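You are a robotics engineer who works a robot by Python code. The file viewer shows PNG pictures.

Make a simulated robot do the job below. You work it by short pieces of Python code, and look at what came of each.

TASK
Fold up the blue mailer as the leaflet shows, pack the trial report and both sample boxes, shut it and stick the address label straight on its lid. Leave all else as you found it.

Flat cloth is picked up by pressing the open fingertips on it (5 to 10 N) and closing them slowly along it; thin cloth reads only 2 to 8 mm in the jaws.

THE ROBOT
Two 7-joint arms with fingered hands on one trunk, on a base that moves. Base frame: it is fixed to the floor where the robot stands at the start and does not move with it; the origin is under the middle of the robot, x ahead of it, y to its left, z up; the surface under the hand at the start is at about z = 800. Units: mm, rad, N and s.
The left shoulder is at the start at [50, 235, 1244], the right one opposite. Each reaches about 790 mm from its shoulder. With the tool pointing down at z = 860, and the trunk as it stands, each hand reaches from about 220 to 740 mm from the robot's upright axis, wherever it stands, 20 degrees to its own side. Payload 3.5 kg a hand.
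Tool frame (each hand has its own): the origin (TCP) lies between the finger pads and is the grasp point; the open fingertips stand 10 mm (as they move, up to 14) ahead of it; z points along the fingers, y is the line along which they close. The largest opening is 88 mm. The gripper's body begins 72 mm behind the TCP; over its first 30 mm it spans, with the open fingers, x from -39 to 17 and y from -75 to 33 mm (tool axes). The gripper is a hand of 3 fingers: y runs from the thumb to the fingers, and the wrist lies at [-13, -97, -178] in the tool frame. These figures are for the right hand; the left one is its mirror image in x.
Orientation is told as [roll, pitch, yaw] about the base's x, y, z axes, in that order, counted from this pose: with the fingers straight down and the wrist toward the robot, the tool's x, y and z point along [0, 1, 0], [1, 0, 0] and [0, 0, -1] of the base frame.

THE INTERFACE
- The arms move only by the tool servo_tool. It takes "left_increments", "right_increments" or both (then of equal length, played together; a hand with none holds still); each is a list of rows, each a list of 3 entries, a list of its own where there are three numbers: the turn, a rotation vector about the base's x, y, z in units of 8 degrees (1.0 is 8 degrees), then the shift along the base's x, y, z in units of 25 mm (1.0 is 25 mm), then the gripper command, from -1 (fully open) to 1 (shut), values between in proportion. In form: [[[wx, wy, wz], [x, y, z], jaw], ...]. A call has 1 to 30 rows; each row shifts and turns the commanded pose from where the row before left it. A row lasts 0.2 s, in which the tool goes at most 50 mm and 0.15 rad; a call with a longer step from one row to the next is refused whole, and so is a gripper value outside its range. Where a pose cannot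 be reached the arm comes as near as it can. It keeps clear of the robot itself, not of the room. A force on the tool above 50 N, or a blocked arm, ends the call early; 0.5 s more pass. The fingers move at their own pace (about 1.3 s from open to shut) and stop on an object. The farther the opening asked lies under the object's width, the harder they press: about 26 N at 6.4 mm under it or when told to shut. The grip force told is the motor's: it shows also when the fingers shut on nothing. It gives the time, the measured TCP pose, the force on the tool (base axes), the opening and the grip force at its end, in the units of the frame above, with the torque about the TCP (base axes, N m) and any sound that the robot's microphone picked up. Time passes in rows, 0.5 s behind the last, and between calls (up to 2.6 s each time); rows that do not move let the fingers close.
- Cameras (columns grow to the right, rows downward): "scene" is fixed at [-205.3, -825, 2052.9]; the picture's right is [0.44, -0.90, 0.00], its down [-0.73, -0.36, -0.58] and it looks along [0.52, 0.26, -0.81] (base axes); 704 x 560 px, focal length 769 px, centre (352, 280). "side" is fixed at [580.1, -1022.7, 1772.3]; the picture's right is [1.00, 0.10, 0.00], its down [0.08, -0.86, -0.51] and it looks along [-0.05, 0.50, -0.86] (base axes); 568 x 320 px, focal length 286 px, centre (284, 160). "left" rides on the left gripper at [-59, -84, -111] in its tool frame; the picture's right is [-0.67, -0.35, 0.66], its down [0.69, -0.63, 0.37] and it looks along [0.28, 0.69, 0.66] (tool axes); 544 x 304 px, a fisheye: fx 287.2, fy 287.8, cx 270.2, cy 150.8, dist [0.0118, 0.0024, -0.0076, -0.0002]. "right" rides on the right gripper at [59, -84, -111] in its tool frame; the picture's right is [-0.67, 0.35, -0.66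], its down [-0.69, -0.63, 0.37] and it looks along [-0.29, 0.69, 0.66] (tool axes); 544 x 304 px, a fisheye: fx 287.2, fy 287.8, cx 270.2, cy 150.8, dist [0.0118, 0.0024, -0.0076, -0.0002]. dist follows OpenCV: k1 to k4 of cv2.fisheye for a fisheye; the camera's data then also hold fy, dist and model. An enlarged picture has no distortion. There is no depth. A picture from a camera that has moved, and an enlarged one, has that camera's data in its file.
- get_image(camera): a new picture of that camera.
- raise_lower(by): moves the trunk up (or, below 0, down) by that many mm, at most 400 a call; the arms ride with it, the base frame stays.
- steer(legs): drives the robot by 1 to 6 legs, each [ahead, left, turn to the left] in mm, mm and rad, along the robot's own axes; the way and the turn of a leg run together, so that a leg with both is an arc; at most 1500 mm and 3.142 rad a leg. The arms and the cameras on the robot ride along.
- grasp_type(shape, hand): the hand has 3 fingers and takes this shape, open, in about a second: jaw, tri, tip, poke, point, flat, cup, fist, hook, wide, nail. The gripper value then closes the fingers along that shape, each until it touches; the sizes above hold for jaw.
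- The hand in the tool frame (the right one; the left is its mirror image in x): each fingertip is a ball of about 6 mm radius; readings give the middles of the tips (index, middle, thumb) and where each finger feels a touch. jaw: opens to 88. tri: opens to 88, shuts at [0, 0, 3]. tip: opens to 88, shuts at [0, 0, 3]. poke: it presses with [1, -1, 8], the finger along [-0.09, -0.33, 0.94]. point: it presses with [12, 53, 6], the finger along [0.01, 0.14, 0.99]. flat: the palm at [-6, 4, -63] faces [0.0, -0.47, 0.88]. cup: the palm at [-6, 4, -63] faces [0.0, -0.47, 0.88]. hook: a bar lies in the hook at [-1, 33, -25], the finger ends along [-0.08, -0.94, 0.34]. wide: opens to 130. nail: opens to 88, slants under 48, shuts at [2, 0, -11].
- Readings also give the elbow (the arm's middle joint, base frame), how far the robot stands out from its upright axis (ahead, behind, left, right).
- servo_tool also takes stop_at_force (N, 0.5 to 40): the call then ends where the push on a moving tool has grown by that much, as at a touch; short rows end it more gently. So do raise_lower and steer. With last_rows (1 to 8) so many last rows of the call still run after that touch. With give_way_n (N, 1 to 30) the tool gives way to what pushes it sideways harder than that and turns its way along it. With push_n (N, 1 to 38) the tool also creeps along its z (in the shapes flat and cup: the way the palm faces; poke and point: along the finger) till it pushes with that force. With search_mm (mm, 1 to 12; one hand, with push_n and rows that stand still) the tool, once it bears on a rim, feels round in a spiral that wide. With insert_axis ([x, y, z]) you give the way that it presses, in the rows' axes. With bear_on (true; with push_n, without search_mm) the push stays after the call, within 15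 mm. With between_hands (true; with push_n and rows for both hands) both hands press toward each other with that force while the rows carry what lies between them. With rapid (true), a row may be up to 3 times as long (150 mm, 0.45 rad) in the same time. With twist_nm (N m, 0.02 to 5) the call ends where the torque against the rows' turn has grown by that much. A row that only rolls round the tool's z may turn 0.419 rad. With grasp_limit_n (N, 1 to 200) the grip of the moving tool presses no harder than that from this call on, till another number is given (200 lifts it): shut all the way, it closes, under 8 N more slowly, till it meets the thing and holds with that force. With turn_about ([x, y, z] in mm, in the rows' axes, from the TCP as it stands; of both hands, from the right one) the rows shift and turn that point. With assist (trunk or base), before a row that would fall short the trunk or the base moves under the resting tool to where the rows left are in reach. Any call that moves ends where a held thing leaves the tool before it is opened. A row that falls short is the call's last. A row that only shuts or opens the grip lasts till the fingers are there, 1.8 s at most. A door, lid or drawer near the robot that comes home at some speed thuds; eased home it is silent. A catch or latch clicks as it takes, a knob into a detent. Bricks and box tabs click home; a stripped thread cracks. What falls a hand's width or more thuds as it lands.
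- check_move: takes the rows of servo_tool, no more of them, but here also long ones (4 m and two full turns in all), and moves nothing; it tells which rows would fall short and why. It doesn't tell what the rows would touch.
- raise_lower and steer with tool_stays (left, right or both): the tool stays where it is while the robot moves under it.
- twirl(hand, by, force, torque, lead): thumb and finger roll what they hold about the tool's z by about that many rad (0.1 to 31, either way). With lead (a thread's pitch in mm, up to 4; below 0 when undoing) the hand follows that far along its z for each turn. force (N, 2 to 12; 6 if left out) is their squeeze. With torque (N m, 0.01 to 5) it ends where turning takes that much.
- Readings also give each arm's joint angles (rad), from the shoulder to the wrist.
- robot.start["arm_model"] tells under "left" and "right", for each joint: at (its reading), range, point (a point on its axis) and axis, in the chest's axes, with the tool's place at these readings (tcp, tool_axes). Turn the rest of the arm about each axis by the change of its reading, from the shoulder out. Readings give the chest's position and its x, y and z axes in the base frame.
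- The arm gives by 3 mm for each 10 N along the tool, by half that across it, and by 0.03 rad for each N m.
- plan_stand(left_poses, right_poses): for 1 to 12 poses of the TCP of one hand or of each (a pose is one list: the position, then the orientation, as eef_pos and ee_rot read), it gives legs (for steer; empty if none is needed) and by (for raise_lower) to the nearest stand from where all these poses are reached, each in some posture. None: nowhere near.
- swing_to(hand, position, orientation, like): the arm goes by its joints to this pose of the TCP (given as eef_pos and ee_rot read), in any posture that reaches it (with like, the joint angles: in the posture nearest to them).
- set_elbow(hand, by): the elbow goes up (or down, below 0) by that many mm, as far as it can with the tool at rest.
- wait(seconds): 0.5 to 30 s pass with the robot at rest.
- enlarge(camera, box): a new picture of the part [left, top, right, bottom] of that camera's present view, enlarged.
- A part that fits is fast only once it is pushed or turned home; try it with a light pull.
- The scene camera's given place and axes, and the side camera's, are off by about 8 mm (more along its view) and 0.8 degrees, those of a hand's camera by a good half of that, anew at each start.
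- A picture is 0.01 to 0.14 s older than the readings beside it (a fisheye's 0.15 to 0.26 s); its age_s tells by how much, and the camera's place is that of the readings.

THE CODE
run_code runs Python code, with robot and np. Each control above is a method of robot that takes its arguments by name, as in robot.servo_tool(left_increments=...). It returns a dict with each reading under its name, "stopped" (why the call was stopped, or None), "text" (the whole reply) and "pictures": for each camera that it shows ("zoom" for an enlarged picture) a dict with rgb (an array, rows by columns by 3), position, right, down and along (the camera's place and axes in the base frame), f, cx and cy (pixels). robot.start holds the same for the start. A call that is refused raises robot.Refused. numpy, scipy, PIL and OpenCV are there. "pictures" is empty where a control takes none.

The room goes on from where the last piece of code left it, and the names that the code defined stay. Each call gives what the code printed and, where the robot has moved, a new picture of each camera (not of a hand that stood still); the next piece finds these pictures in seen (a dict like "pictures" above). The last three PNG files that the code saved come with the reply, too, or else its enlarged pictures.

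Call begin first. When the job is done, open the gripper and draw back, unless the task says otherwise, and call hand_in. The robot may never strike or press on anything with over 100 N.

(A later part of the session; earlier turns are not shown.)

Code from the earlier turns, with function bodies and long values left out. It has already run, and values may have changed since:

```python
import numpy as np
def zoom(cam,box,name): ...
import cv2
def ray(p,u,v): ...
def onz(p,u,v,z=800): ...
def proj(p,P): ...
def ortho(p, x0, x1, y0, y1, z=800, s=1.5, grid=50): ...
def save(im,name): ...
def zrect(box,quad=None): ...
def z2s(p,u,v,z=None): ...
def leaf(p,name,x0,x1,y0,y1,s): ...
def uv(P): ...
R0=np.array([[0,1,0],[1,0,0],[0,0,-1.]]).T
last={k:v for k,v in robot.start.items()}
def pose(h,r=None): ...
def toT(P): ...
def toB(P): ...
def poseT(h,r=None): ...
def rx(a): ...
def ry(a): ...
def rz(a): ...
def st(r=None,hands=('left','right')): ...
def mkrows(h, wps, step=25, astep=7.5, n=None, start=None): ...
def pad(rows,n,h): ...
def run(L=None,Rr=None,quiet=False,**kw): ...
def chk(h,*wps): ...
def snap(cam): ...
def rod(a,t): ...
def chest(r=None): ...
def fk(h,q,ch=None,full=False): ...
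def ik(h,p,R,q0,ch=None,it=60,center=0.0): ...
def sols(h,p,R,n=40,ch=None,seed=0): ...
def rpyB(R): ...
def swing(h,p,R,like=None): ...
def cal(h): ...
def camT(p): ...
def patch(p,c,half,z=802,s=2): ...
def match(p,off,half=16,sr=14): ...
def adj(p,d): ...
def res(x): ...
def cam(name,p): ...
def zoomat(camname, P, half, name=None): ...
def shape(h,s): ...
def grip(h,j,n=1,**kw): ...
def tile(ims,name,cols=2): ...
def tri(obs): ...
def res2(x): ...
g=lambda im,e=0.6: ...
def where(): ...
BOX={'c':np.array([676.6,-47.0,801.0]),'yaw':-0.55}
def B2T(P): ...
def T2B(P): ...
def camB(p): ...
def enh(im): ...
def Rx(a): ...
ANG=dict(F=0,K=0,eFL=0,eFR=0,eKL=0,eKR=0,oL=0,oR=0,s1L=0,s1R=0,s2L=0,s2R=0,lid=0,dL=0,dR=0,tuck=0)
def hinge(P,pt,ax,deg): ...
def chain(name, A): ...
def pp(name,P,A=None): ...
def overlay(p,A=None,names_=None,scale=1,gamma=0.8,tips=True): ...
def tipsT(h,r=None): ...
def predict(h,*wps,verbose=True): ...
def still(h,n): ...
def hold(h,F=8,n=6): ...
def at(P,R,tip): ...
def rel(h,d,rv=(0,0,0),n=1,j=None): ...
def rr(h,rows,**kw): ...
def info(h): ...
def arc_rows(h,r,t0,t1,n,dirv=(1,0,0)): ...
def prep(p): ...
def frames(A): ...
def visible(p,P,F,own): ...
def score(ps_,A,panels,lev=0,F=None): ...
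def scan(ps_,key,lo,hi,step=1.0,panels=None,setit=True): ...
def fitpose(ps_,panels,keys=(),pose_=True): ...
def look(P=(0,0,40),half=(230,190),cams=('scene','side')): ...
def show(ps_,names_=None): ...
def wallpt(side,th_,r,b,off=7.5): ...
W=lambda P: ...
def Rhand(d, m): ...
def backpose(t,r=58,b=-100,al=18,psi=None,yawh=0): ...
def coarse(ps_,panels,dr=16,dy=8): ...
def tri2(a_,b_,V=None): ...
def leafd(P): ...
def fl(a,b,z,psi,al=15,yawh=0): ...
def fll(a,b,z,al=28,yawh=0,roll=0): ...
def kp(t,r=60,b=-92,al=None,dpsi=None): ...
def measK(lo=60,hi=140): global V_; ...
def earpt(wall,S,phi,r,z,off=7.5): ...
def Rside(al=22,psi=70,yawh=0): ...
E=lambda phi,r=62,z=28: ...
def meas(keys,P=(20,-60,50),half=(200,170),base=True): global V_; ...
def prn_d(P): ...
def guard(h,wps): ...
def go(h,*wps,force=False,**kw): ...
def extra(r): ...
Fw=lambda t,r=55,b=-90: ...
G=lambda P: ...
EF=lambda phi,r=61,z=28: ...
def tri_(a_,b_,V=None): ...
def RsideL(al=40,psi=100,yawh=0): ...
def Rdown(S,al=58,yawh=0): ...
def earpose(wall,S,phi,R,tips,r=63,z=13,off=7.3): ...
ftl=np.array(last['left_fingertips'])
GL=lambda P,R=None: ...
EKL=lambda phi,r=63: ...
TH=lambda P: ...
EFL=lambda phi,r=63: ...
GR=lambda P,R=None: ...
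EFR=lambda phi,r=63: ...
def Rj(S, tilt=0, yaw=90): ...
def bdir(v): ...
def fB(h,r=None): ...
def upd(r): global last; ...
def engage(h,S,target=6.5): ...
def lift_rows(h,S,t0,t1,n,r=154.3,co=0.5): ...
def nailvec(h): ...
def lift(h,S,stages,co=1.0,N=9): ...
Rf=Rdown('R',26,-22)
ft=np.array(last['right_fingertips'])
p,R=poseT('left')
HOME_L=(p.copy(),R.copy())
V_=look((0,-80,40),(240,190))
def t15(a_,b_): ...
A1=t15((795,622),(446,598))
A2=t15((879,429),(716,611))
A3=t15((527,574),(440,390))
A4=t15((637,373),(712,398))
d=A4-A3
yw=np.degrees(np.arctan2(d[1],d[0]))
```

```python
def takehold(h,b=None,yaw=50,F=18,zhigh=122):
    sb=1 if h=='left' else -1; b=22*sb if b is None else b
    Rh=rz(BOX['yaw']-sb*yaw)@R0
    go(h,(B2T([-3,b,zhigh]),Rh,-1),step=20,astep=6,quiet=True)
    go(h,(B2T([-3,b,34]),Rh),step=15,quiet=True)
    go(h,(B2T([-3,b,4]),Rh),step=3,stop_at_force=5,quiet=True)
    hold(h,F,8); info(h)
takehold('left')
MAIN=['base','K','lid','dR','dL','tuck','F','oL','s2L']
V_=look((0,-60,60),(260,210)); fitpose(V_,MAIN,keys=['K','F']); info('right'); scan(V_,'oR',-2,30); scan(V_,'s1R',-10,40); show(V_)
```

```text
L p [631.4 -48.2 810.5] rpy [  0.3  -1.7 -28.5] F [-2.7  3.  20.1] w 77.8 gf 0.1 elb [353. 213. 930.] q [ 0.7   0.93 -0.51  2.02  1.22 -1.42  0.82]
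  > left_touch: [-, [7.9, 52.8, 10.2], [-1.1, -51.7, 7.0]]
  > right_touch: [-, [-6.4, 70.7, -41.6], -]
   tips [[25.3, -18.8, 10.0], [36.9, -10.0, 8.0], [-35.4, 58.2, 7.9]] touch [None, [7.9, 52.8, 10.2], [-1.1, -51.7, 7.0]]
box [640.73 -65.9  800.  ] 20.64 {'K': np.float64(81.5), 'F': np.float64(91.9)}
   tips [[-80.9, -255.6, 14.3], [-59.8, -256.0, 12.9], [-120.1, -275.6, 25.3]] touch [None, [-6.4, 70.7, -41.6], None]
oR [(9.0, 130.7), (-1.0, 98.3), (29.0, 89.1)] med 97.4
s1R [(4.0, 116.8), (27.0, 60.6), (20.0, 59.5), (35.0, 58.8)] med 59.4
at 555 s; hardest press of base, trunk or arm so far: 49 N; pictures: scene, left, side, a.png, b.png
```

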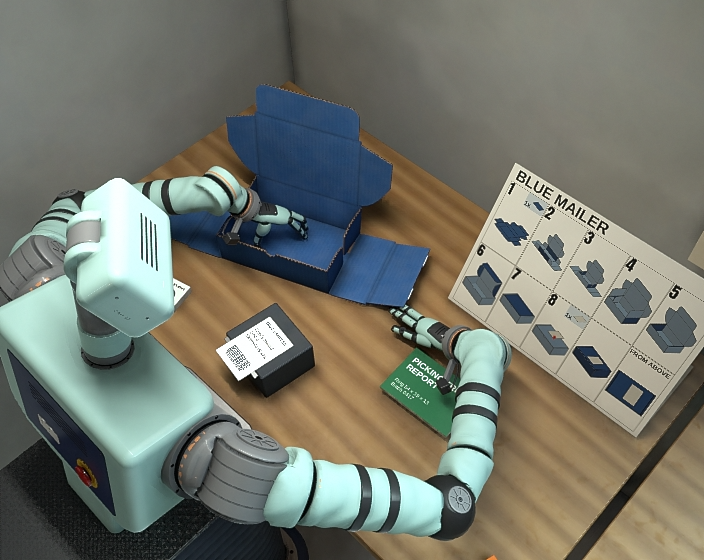

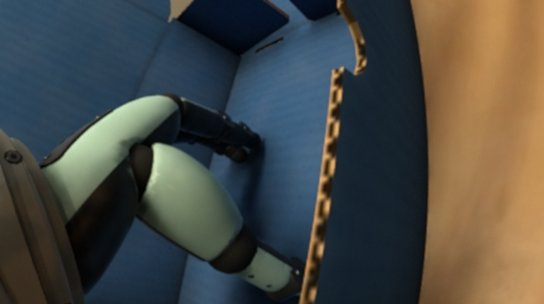

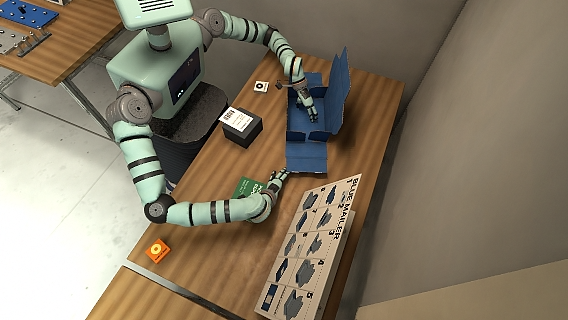

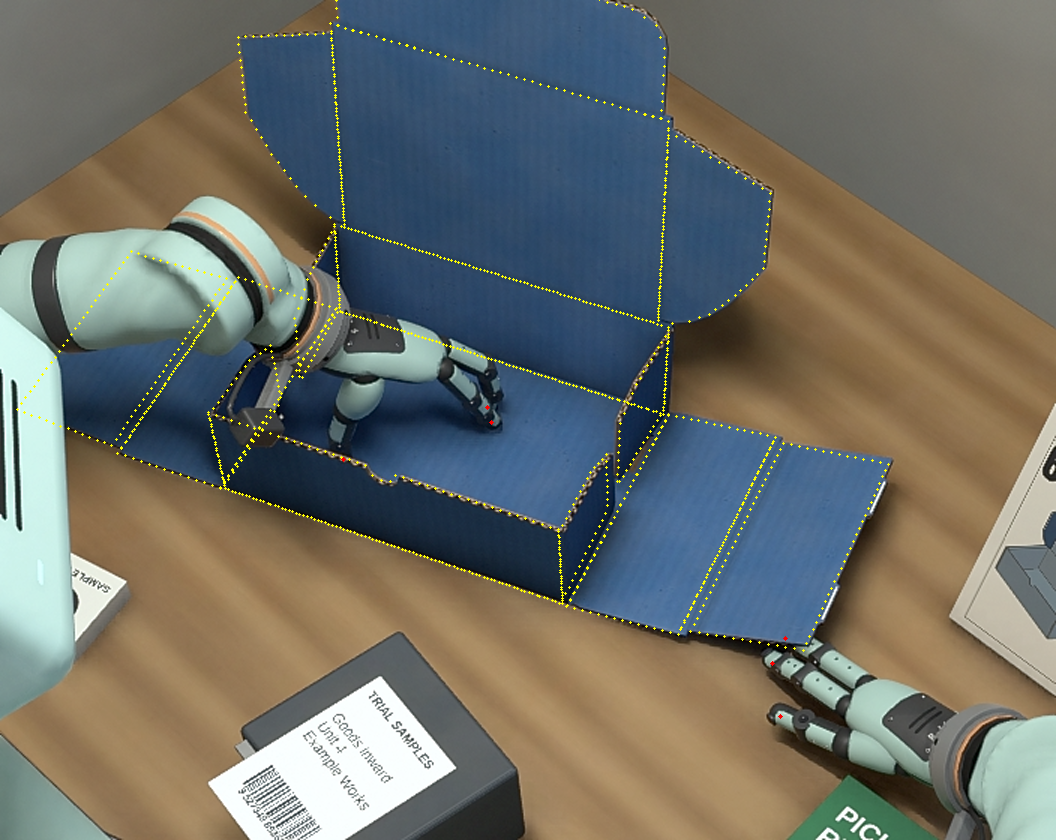

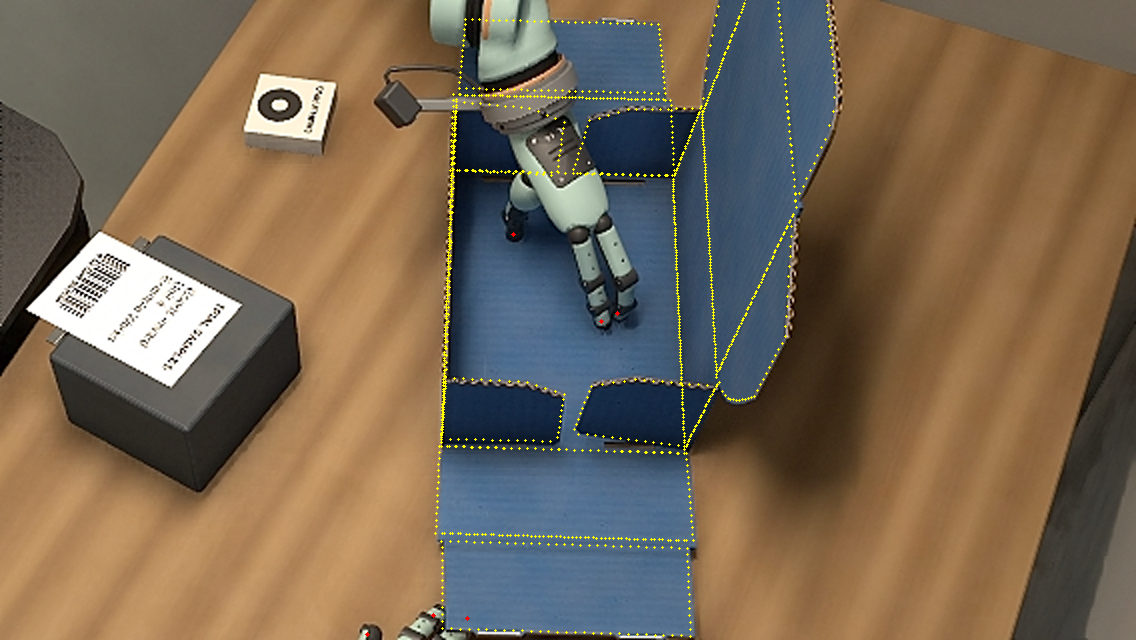

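```python
def sidept(S,t,r,a=-5,off=7.3):
    sb=1 if S=='L' else -1; t=np.radians(t)
    return B2T([a,sb*(121+r*np.cos(t)+off*np.sin(t)),0.8+r*np.sin(t)-off*np.cos(t)])
def rollpt(S,g,r,a=-5,off=7.3):
    # outer wall upright; inner wall turned by g (0 = straight up, 180 = down)
    sb=1 if S=='L' else -1; t=np.radians(g); h=t/2
    x=6.7*np.sin(h)+r*np.sin(t)-off*np.cos(t); z=75.8+6.7*np.cos(h)+r*np.cos(t)+off*np.sin(t)
    return B2T([a,sb*(121-x),z])
Rf2=Rdown('R',28,-22)
FM=lambda P,R=None:(at(P,Rf2 if R is None else R,ft[1]),Rf2 if R is None else R)
wp=[FM(B2T([-35,-248,18]),Rf),FM(B2T([-10,-242,30]),Rf),FM(sidept('R',30,112,-5)),FM(sidept('R',40,80)),FM(sidept('R',48,66))]
predict('right',*wp,FM(sidept('R',90,66)),FM(rollpt('R',0,52)),FM(rollpt('R',95,52)))
go('right',*wp,step=5,astep=2); info('right')
go('right',*[FM(sidept('R',t,66)) for t in range(54,85,6)],step=5); info('right')
go('right',FM(sidept('R',91,66)),step=2,stop_at_force=6); info('right'); print(fB('right'))
V_=look((0,-100,70),(220,190)); fitpose(V_,MAIN,keys=['K','F']); ANG['s1R']=0; scan(V_,'oR',75,100,panels=['oR','s2R']); scan(V_,'s1R',-20,40); show(V_)
```

```text
right err 0.000 elbow [ 406. -646.  951.] wrist [ 666. -526.  926.] q [ 0.96  0.84 -0.73  1.33  2.24 -1.21 -0.83]
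right err 0.000 elbow [ 425. -627.  958.] wrist [ 688. -512.  938.] q [ 1.03  0.79 -0.75  1.24  2.25 -1.24 -0.81]
right err 0.000 elbow [ 449. -604.  977.] wrist [ 712. -489.  966.] q [ 1.15  0.74 -0.78  1.14  2.32 -1.4  -0.81]
right err 0.000 elbow [ 449. -597.  971.] wrist [ 700. -456.  962.] q [ 1.15  0.71 -0.81  1.22  2.24 -1.31 -0.76]
right err 0.000 elbow [ 450. -593.  968.] wrist [ 694. -441.  961.] q [ 1.15  0.69 -0.82  1.25  2.21 -1.28 -0.73]
right err 0.000 elbow [ 458. -585.  976.] wrist [ 679. -402.  982.] q [ 1.19  0.68 -0.86  1.36  2.14 -1.21 -0.6 ]
right err 0.000 elbow [ 468. -593. 1012.] wrist [ 679. -402. 1050.] q [ 1.3   0.74 -0.85  1.42  2.21 -1.28 -0.47]
right err 0.000 elbow [ 470. -560.  982.] wrist [ 656. -341.  999.] q [ 1.25  0.61 -0.93  1.44  2.02 -1.12 -0.44]
R p [ 686.  -307.7  808.1] rpy [  0.4 -13.3  88.5] F [ 0.1 -2.7 -1.1] w 80.7 gf 0.1 elb [ 450. -596.  965.] q [ 1.14  0.69 -0.8   1.25  2.2  -1.3  -0.72]
  > left_touch: [-, [8.2, 51.8, 9.8], [-2.6, -51.6, 6.7]]
  > right_touch: [[13.0, 86.3, -19.9], -, -]
   tips [[-24.5, -170.5, 45.9], [-3.0, -168.6, 43.5], [-60.6, -194.9, 58.3]] touch [[13.0, 86.3, -19.9], None, None]
R p [ 673.  -275.   829.1] rpy [ -0.3 -13.3  88.5] F [ 1.  -1.3 -0.5] w 0.0 gf 0.0 elb [ 454. -593.  971.] q [ 1.17  0.68 -0.83  1.36  2.13 -1.24 -0.6 ]
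  > left_touch: [-, [7.8, 53.2, 9.1], [-3.3, -51.7, 7.1]]
  > right_touch: [-, [-5.2, 94.9, -15.3], -]
   tips [[-25.3, -134.6, 68.1], [-3.9, -133.9, 62.8], [-61.7, -159.5, 78.9]] touch [None, [-5.2, 94.9, -15.3], None]
R p [ 672.4 -275.5  830.3] rpy [ -0.2 -13.6  88.6] F [ 2.4 -4.8  0.2] w 0.0 gf 0.1 elb [ 456. -591.  970.] q [ 1.17  0.68 -0.83  1.36  2.13 -1.24 -0.6 ]
STOPPED stopped in row 4 (right hand): the force on the tool changed by as much as was asked; the commanded pose now lies on the row's line, as far along as the tool got
  > left_touch: [-, [7.3, 52.2, 9.3], [-3.1, -51.1, 6.5]]
  > right_touch: [-, [-6.6, 96.2, -16.3], -]
   tips [[-25.7, -137.6, 67.7], [-4.7, -133.8, 69.2], [-62.6, -160.0, 80.4]] touch [None, [-6.6, 96.2, -16.3], None]
[ 0.55 -5.35  0.2 ]
box [642.12 -68.76 800.  ] 20.71 {'K': np.float64(81.5), 'F': np.float64(91.9)}
oR [(93.0, 256.1), (75.0, 159.2)] med 159.1
s1R [(0.0, 139.6), (-20.0, 75.7), (17.0, 50.2), (26.0, 47.9)] med 54.0
at 568 s; hardest press of base, trunk or arm so far: 49 N; pictures: scene, right, side, a.png, b.png
```

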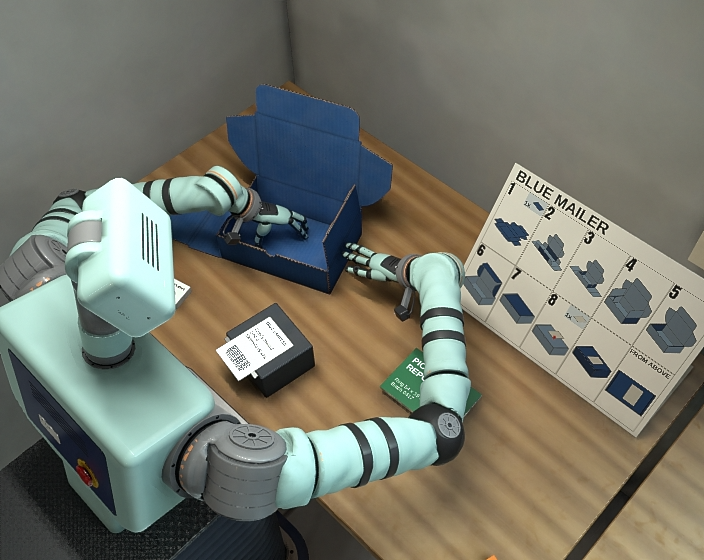

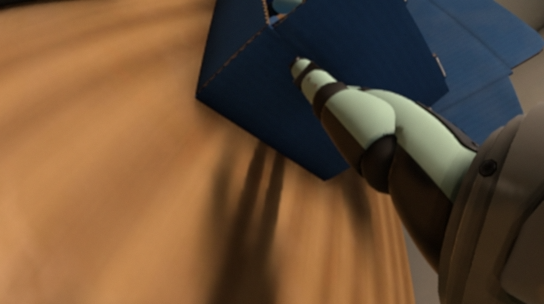

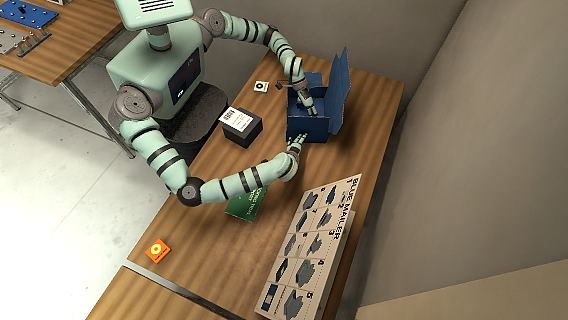

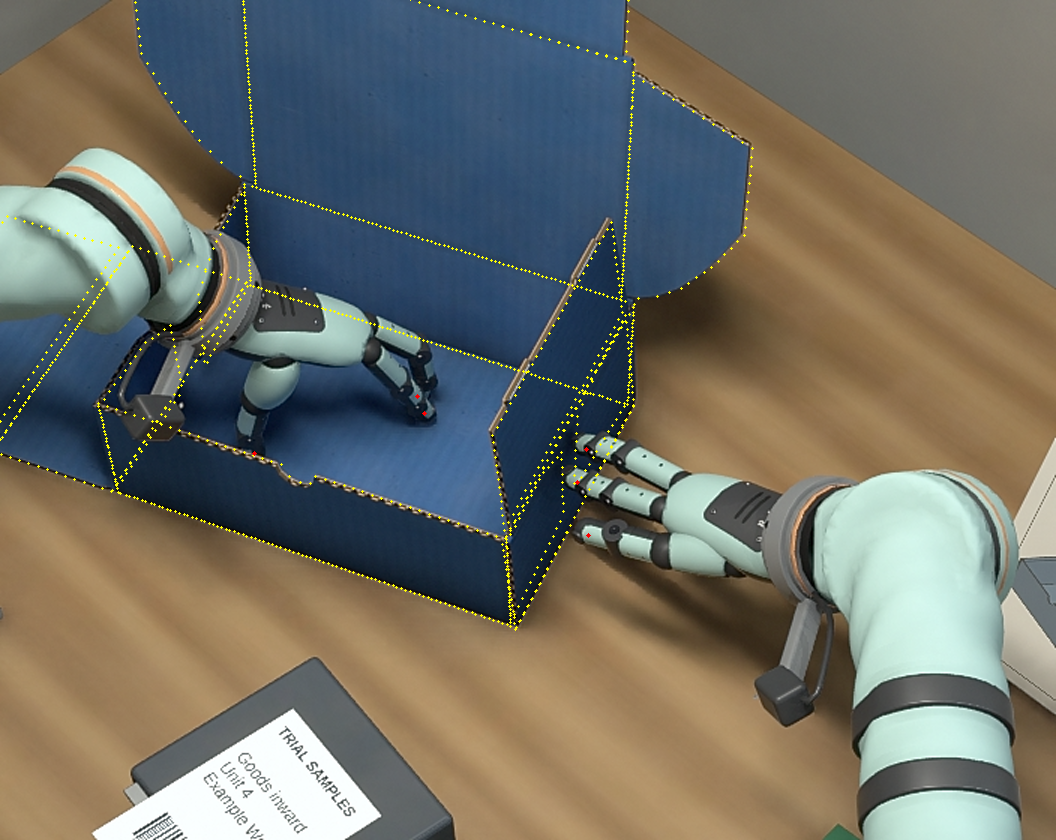

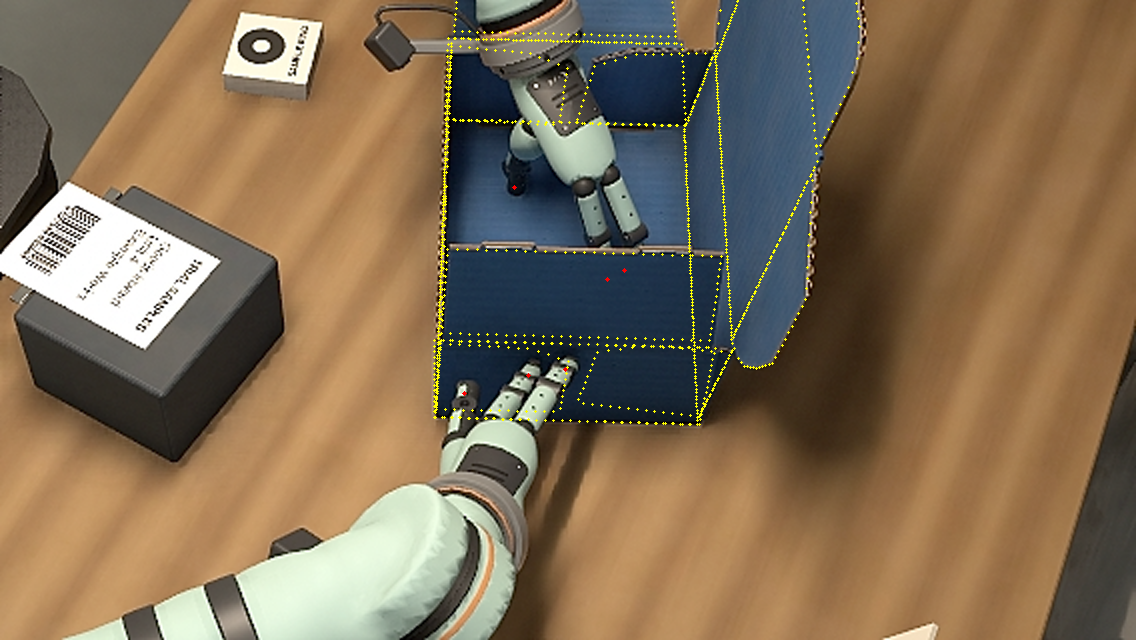

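```python
V_=look((20,-60,70),(260,220)); show(V_)
st(); info('right'); info('left')
print(ft, ftl)
```

```text
L p [632.1 -49.1 811.1] rpy [  0.3  -1.3 -28.6] F [ 0.2  3.9 17.8] w 77.0 gf 0.1 elb [355. 213. 930.] q [ 0.71  0.93 -0.51  2.02  1.23 -1.43  0.82]
R p [ 672.4 -275.5  830.3] rpy [ -0.2 -13.6  88.6] F [ 2.4 -4.8  0.2] w 0.0 gf 0.1 elb [ 456. -591.  970.] q [ 1.17  0.68 -0.83  1.36  2.13 -1.24 -0.6 ]
STOPPED stopped in row 4 (right hand): the force on the tool changed by as much as was asked; the commanded pose now lies on the row's line, as far along as the tool got
   tips [[-26.2, -134.4, 67.7], [-5.2, -130.6, 69.2], [-63.1, -156.8, 80.4]] touch [None, [-6.6, 96.2, -16.3], None]
   tips [[25.9, -18.9, 10.3], [36.7, -9.6, 8.6], [-33.9, 56.5, 8.9]] touch [None, [7.3, 52.2, 9.3], [-3.1, -51.1, 6.5]]
[[ 10.2  80.1 -19.8]
 [ -8.4  87.5 -16.4]
 [ 34.6  47.7 -40.1]] [[ -9.3  80.3 -21.3]
 [  8.7  88.4 -16.8]
 [-33.6  46.3 -39.1]]
at 570 s; hardest press of base, trunk or arm so far: 49 N; pictures: a.png, b.png
```

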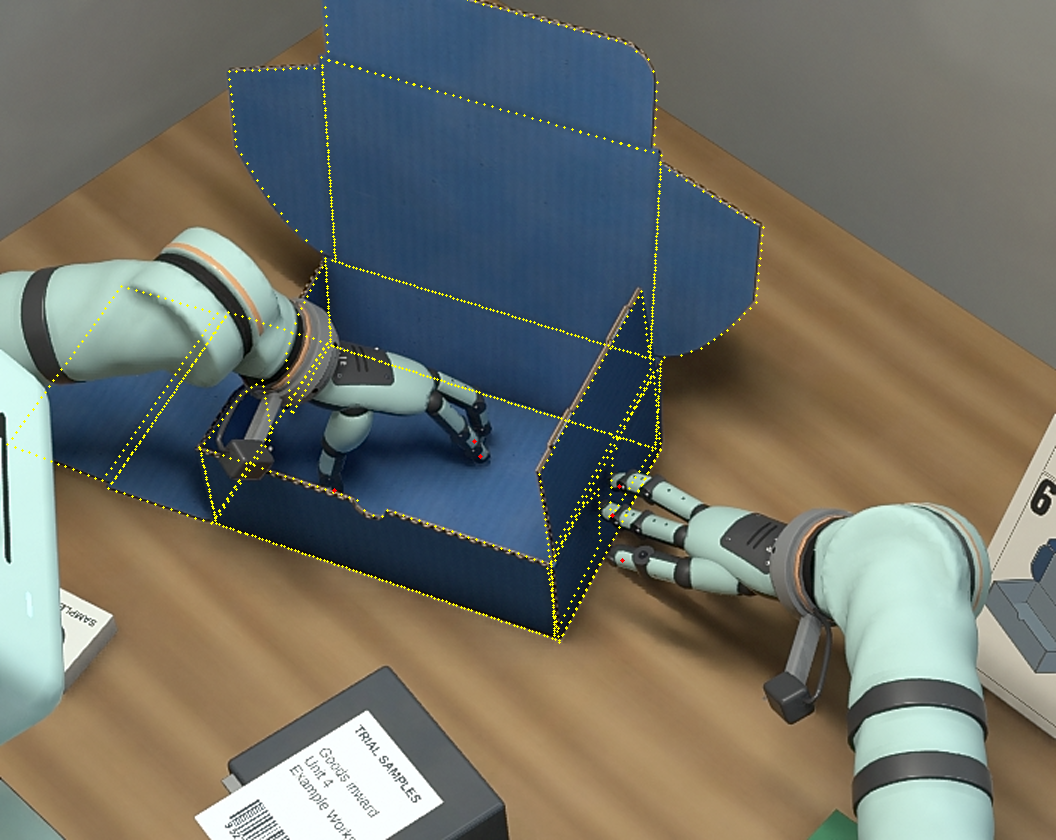

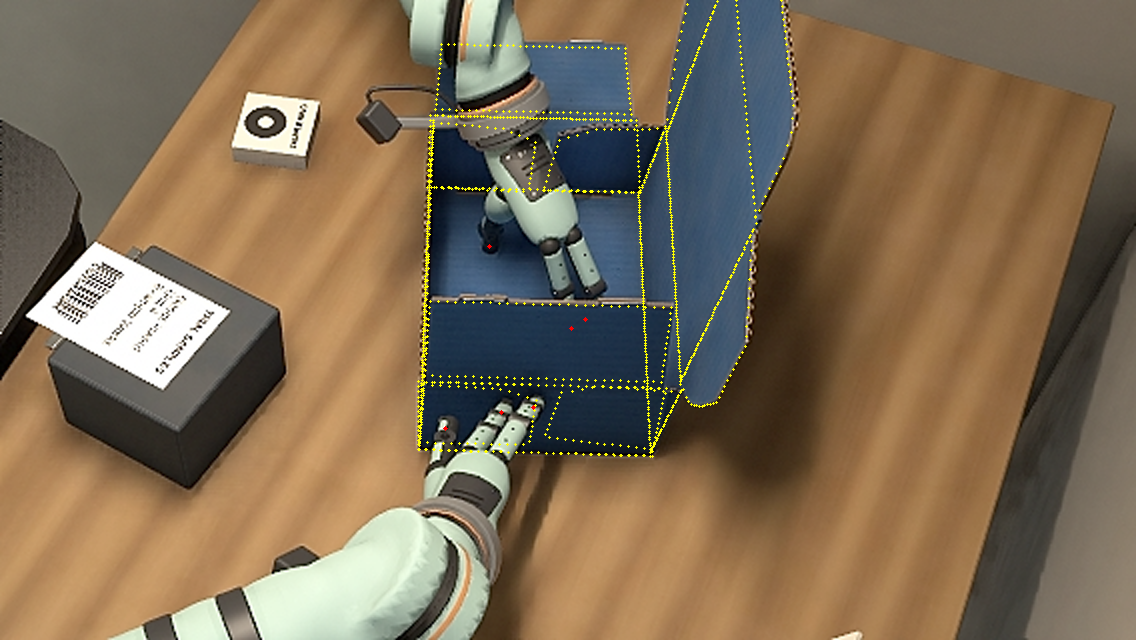

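```python
def jawpose(S,xf,zf,tilt,op,a=0,yaw=80,boff=0):
    # finger tips (mean of index+middle) at x inward of outer wall, height zf ; opening op
    sb=1 if S=='L' else -1; R=Rj(S,tilt,yaw); y=6+op/2; zt=3+4*np.sin(np.pi*op/88)
    P=B2T([a,sb*(121-xf+boff),zf]); tip=np.array([2*sb,y,zt])
    return (P-R@tip,R,float(1-op/44))
def rollxz(g,r,off=7.3):
    t=np.radians(g); h=t/2
    return 6.7*np.sin(h)+r*np.sin(t)-off*np.cos(t), 75.8+6.7*np.cos(h)+r*np.cos(t)+off*np.sin(t)
def rollplan(S,a=0,yaw=80,boff=4,r=50):
    W={}
    for g,tilt in ((0,30),(20,30),(40,30),(60,30),(75,28)):
        x,z=rollxz(g,r); W[g]=jawpose(S,x,z,tilt,88,a,yaw,boff)
    for g,zt in ((90,58),(105,52),(120,45),(135,38),(150,32),(165,28),(180,26)):
        x,z=rollxz(g,r); dx=x+7.3; dz=z-zt
        W[g]=jawpose(S,x,z,np.degrees(np.arctan2(dz,dx)),np.hypot(dx,dz)-12,a,yaw,boff)
    return W
for yaw in (70,80,90):
    W=rollplan('R',0,yaw)
    pre=jawpose('R',-100,100,30,88,0,yaw,4)
    print('yaw',yaw, guard('right',[pre]+list(W.values())))
    o=predict('right',pre,W[0],W[60],W[90],W[135],W[180])
print({g:(np.round(T2B(w[0])).tolist(),round(w[2],2)) for g,w in W.items()})
```

```text
yaw 70 []
right err 0.001 elbow [ 461. -582.  976.] wrist [ 735. -494.  985.] q [ 1.18  0.65 -0.63  1.01  2.54 -1.49 -0.9 ]
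right err 0.000 elbow [ 467. -568.  977.] wrist [ 702. -408. 1018.] q [ 1.21  0.61 -0.7   1.27  2.36 -1.25 -0.73]
right err 0.000 elbow [ 468. -547.  963.] wrist [ 684. -361.  998.] q [ 1.2   0.54 -0.75  1.31  2.25 -1.13 -0.71]
right err 0.000 elbow [ 476. -531.  971.] wrist [ 680. -330.  999.] q [ 1.25  0.5  -0.83  1.29  2.17 -1.1  -0.65]
right err 0.001 elbow [ 491. -511. 1001.] wrist [ 682. -296. 1009.] q [ 1.38  0.48 -0.99  1.22  2.07 -1.17 -0.48]
right err 0.000 elbow [ 499. -488. 1020.] wrist [ 693. -276. 1011.] q [ 1.47  0.43 -1.09  1.1   2.05 -1.27 -0.41]
yaw 80 []
right err 0.000 elbow [ 489. -531. 1006.] wrist [ 772. -489.  985.] q [ 1.35  0.53 -0.68  0.62  2.74 -1.84 -0.99]
right err 0.000 elbow [ 485. -533.  995.] wrist [ 739. -402. 1018.] q [ 1.32  0.52 -0.72  0.99  2.58 -1.53 -0.85]
right err 0.000 elbow [ 483. -514.  980.] wrist [ 722. -355.  998.] q [ 1.3   0.45 -0.76  1.05  2.47 -1.39 -0.86]
right err 0.000 elbow [ 486. -500.  985.] wrist [ 714. -325.  999.] q [ 1.33  0.41 -0.81  1.05  2.39 -1.34 -0.82]
right err 0.000 elbow [ 495. -484. 1007.] wrist [ 709. -291. 1009.] q [ 1.43  0.4  -0.97  1.02  2.26 -1.36 -0.69]
right err 0.000 elbow [ 500. -467. 1022.] wrist [ 711. -272. 1011.] q [ 1.5   0.36 -1.07  0.95  2.19 -1.41 -0.62]
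yaw 90 ['ik 0.104', 'leaflet 68']
right err 0.104 elbow [ 506. -456. 1052.] wrist [ 785. -474.  987.] q [ 1.57  0.33 -0.65  0.06  2.83 -2.29 -1.03]
right err 0.026 elbow [ 503. -412. 1068.] wrist [ 785. -388. 1016.] q [ 1.66  0.21 -0.65  0.06  2.8  -2.13 -1.03]
right err 0.042 elbow [ 496. -387. 1057.] wrist [ 772. -339.  995.] q [ 1.64  0.11 -0.65  0.06  2.73 -2.   -1.09]
right err 0.052 elbow [ 491. -371. 1057.] wrist [ 764. -308.  996.] q [ 1.66  0.06 -0.66  0.06  2.62 -1.92 -1.11]
right err 0.061 elbow [ 484. -353. 1061.] wrist [ 755. -275. 1005.] q [ 1.69  0.01 -0.76  0.06  2.42 -1.82 -1.1 ]
right err 0.062 elbow [ 481. -344. 1062.] wrist [ 749. -257. 1008.] q [ 1.71 -0.02 -0.81  0.06  2.25 -1.77 -1.07]
{0: ([-2.0, -177.0, 110.0], -1.0), 20: ([-2.0, -158.0, 109.0], -1.0), 40: ([-2.0, -141.0, 103.0], -1.0), 60: ([-2.0, -127.0, 91.0], -1.0), 75: ([-2.0, -120.0, 80.0], -1.0), 90: ([-2.0, -104.0, 79.0], -0.29), 105: ([-2.0, -103.0, 69.0], -0.24), 120: ([-2.0, -104.0, 59.0], -0.14), 135: ([-2.0, -107.0, 50.0], 0.02), 150: ([-2.0, -111.0, 42.0], 0.24), 165: ([-2.0, -116.0, 35.0], 0.5), 180: ([-2.0, -122.0, 30.0], 0.79)}
at 570 s; hardest press of base, trunk or arm so far: 49 N; pictures: none, as the robot has not moved
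```

```python
p,R=poseT('right')
go('right',(p+bdir([0,-55,28]),R),step=12,quiet=True)
shape('right','jaw'); info('right')
meas({'oR':(40,95)},base=False); show(V_)
```

```text
right jaw [[5.0, 50.8, 2.2], [-9.0, 51.5, 3.8], [7.4, -44.4, 3.6]] 83.7
  > left_touch: [-, [8.4, 53.0, 9.0], [-4.3, -50.7, 7.1]]
   tips [[-28.7, -208.5, 67.2], [-15.3, -212.8, 65.9], [-65.1, -293.4, 43.8]] touch None
oR [(93.0, 195.5), (67.0, 187.5), (84.0, 169.8), (76.0, 158.8)] med 151.0
at 576 s; hardest press of base, trunk or arm so far: 49 N; pictures: scene, right, side, a.png, b.png, c.png
```

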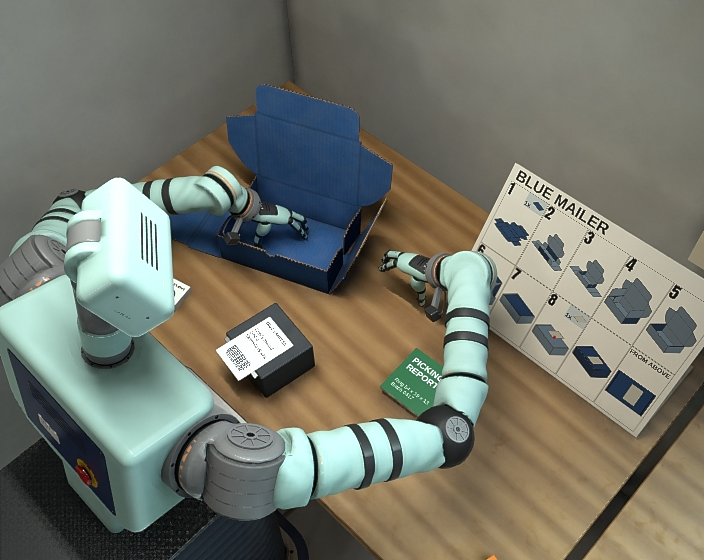

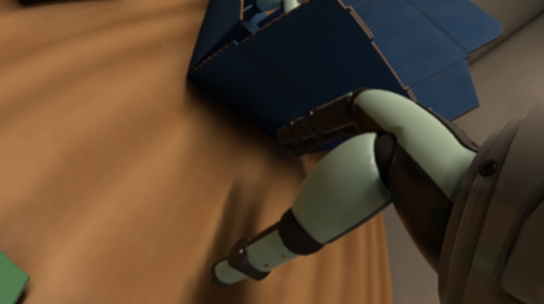

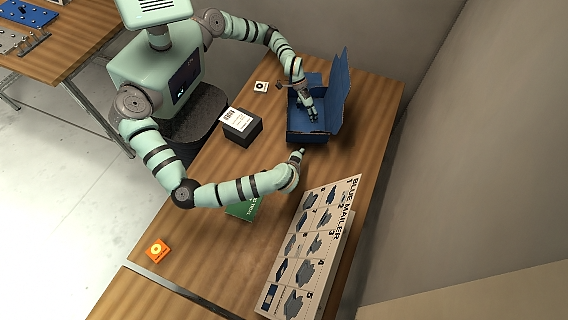

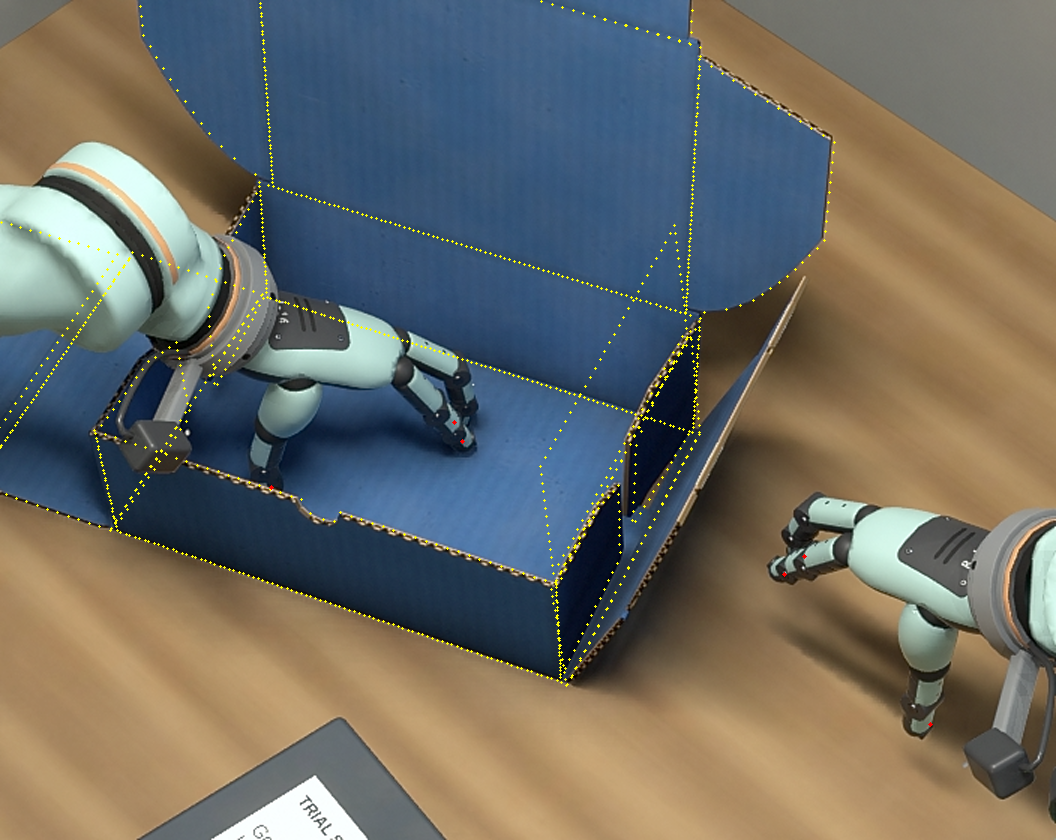

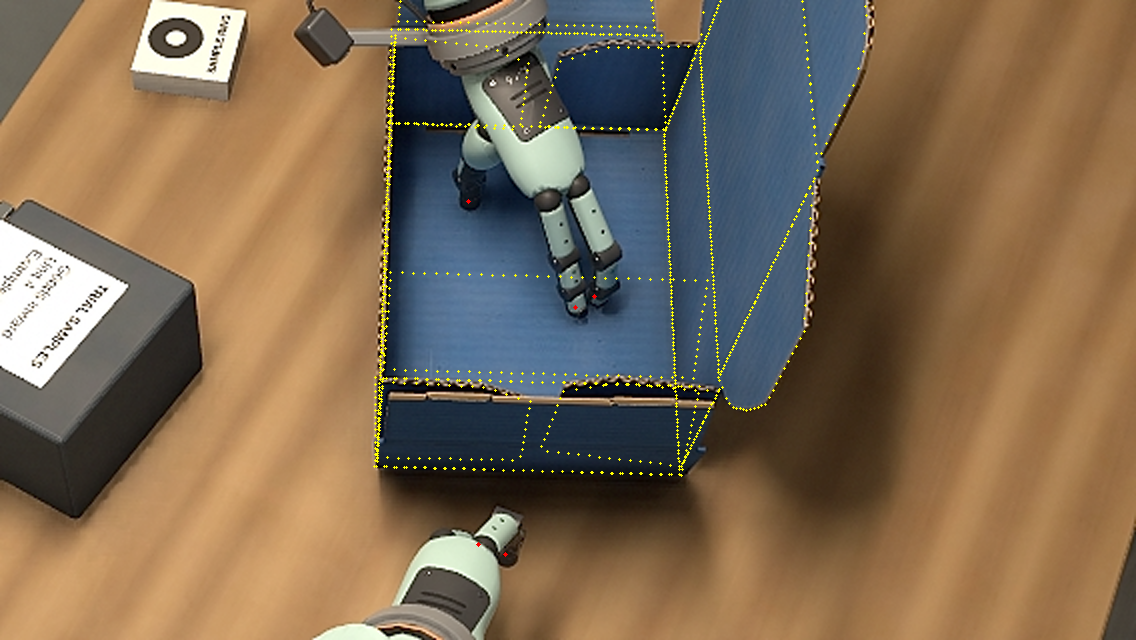

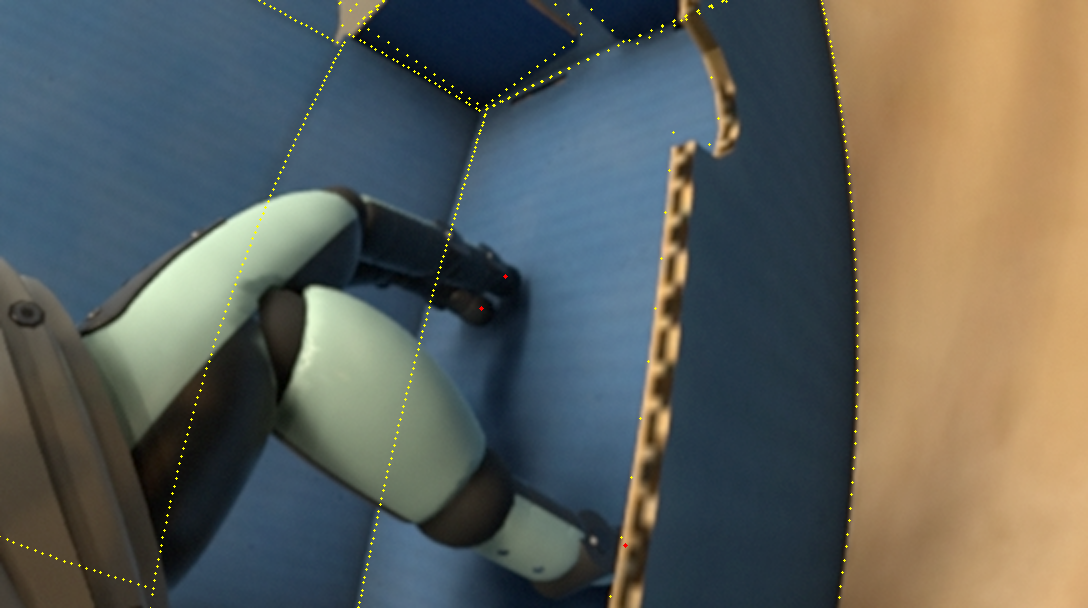

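```python
ANG['oR']=67.
W=rollplan('R',2,76)
pre=jawpose('R',-75,105,30,88,2,76,4)
go('right',pre,step=15,astep=5,quiet=True); info('right')
mid=jawpose('R',-35,120,30,88,2,76,4)
go('right',mid,W[0],step=8,astep=5); info('right')
for g in (20,40,60):
    go('right',W[g],step=6,astep=5,quiet=True); print(g,np.round(fB('right'),1),np.round(fB('left'),1)); info('right')
ANG['oR']=92; ANG['s1R']=30; ANG['s2R']=30
V_=look((0,-80,70),(200,170)); show(V_)
```

```text
tips [[-5.5, -199.4, 105.4], [8.5, -199.6, 104.5], [-22.0, -283.8, 56.6]] touch None
R p [ 695.2 -236.3  909. ] rpy [  0.2 -29.9  96.9] F [ 0.8 -0.6  1. ] w 81.5 gf 0.0 elb [ 475. -541.  977.] q [ 1.25  0.51 -0.61  1.08  2.43 -1.49 -0.76]
  > left_touch: [-, [8.4, 53.6, 9.1], [-3.8, -50.9, 7.2]]
  > right_touch: [[9.1, 52.5, 6.0], -, -]
   tips [[-3.9, -132.7, 129.9], [10.3, -132.1, 131.0], [-19.7, -216.7, 83.5]] touch [[9.1, 52.5, 6.0], None, None]
20 [-0.8 -0.4 -0.1] [ 0.6  2.5 19. ]
   tips [[-3.9, -112.8, 131.4], [10.0, -112.4, 129.9], [-20.8, -196.7, 82.4]] touch [[7.5, 55.1, 5.6], None, None]
40 [ 0.4 -1.4  1.5] [ 0.2  1.9 18.4]
   tips [[-7.2, -100.9, 124.1], [8.0, -98.2, 125.8], [-21.6, -181.5, 78.7]] touch [[9.7, 50.0, 8.6], [-6.3, 51.7, 9.5], None]
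60 [-0.1 -1.5  0.5] [ 0.4  2.1 17.8]
   tips [[-5.6, -81.0, 115.3], [8.3, -84.6, 112.3], [-22.7, -166.4, 65.9]] touch [None, [-5.8, 51.6, 10.5], None]
at 586 s; hardest press of base, trunk or arm so far: 49 N; pictures: scene, right, side, a.png, b.png
```

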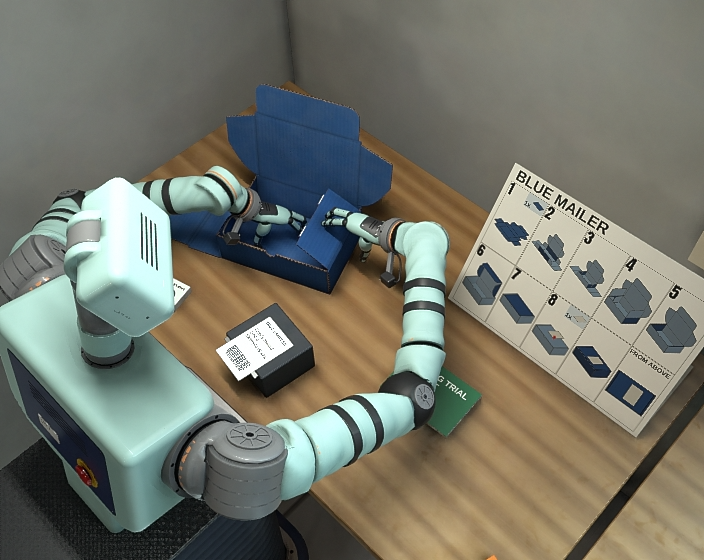

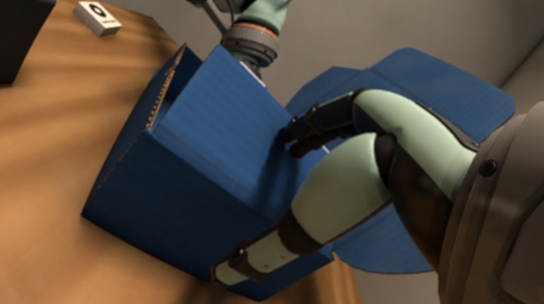

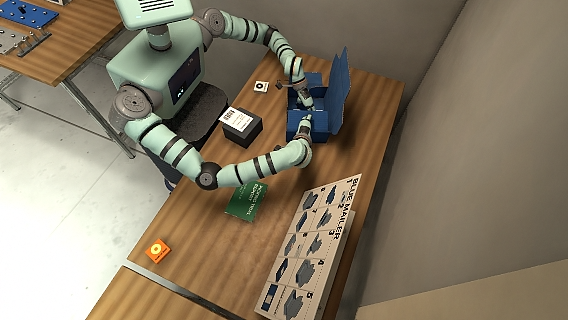

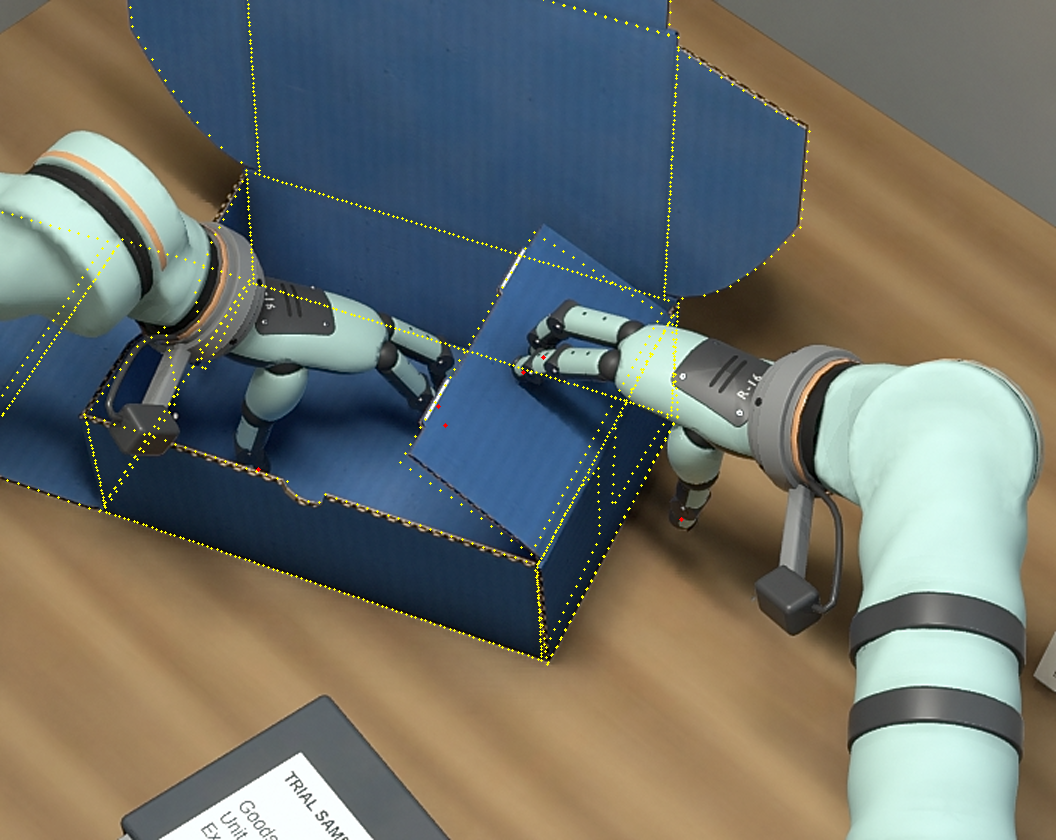

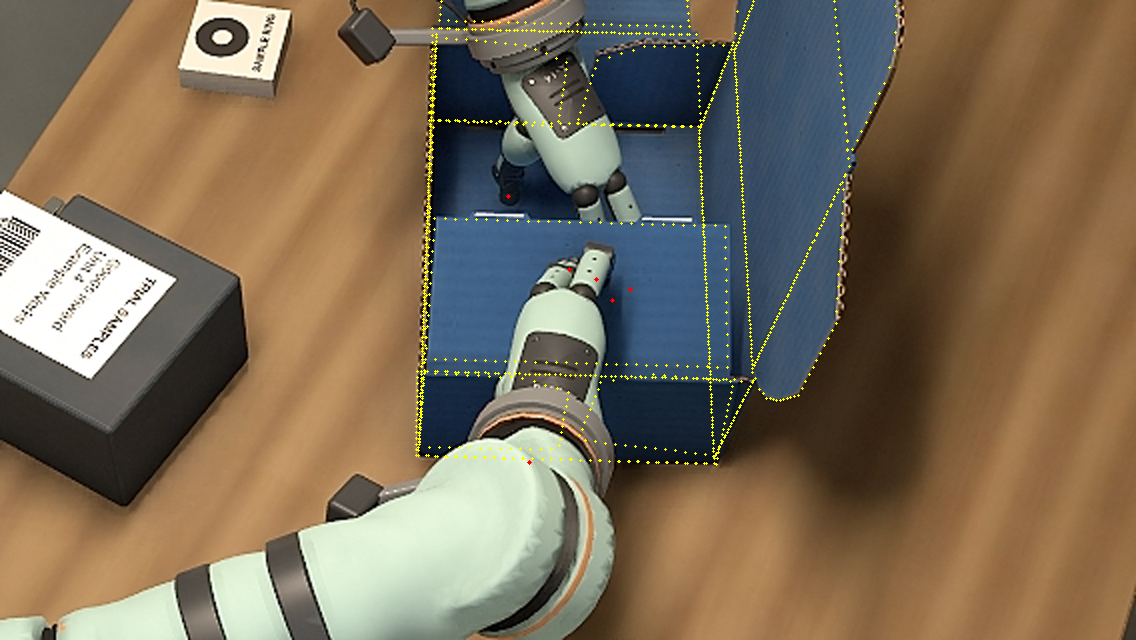

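```python
for g in (75,90,105):
    go('right',W[g],step=4,astep=3,quiet=True); print(g,np.round(fB('right'),1),np.round(fB('left'),1),last['right_grip_width'],last['right_finger_force']); info('right')
ANG['s1R']=52; ANG['s2R']=52
V_=look((0,-80,60),(130,120)); save(V_[0]['rgb'],'a.png'); save(V_[1]['rgb'],'b.png')
```

```text
75 [-0.9 -0.7  3.2] [ 0.8  1.9 17.3] 80.3 0.1
   tips [[-4.1, -73.9, 101.8], [9.4, -75.7, 102.3], [-20.3, -159.9, 56.9]] touch [None, [-4.6, 53.9, 10.3], None]
90 [-0.1 -0.5  2.4] [ 0.8  1.4 18.3] 57.1 0.1
   tips [[-4.0, -68.8, 90.5], [8.6, -74.0, 91.8], [-15.4, -132.4, 62.0]] touch [None, [-5.9, 34.1, 9.9], None]
105 [-0.3 -0.8  3. ] [ 1.2  1.1 18.6] 54.9 0.2
   tips [[-4.6, -68.2, 76.5], [10.0, -73.6, 76.8], [-15.3, -131.8, 54.3]] touch [None, [-13.1, 33.0, 10.1], None]
at 592 s; hardest press of base, trunk or arm so far: 49 N; pictures: scene, right, side, a.png, b.png
```

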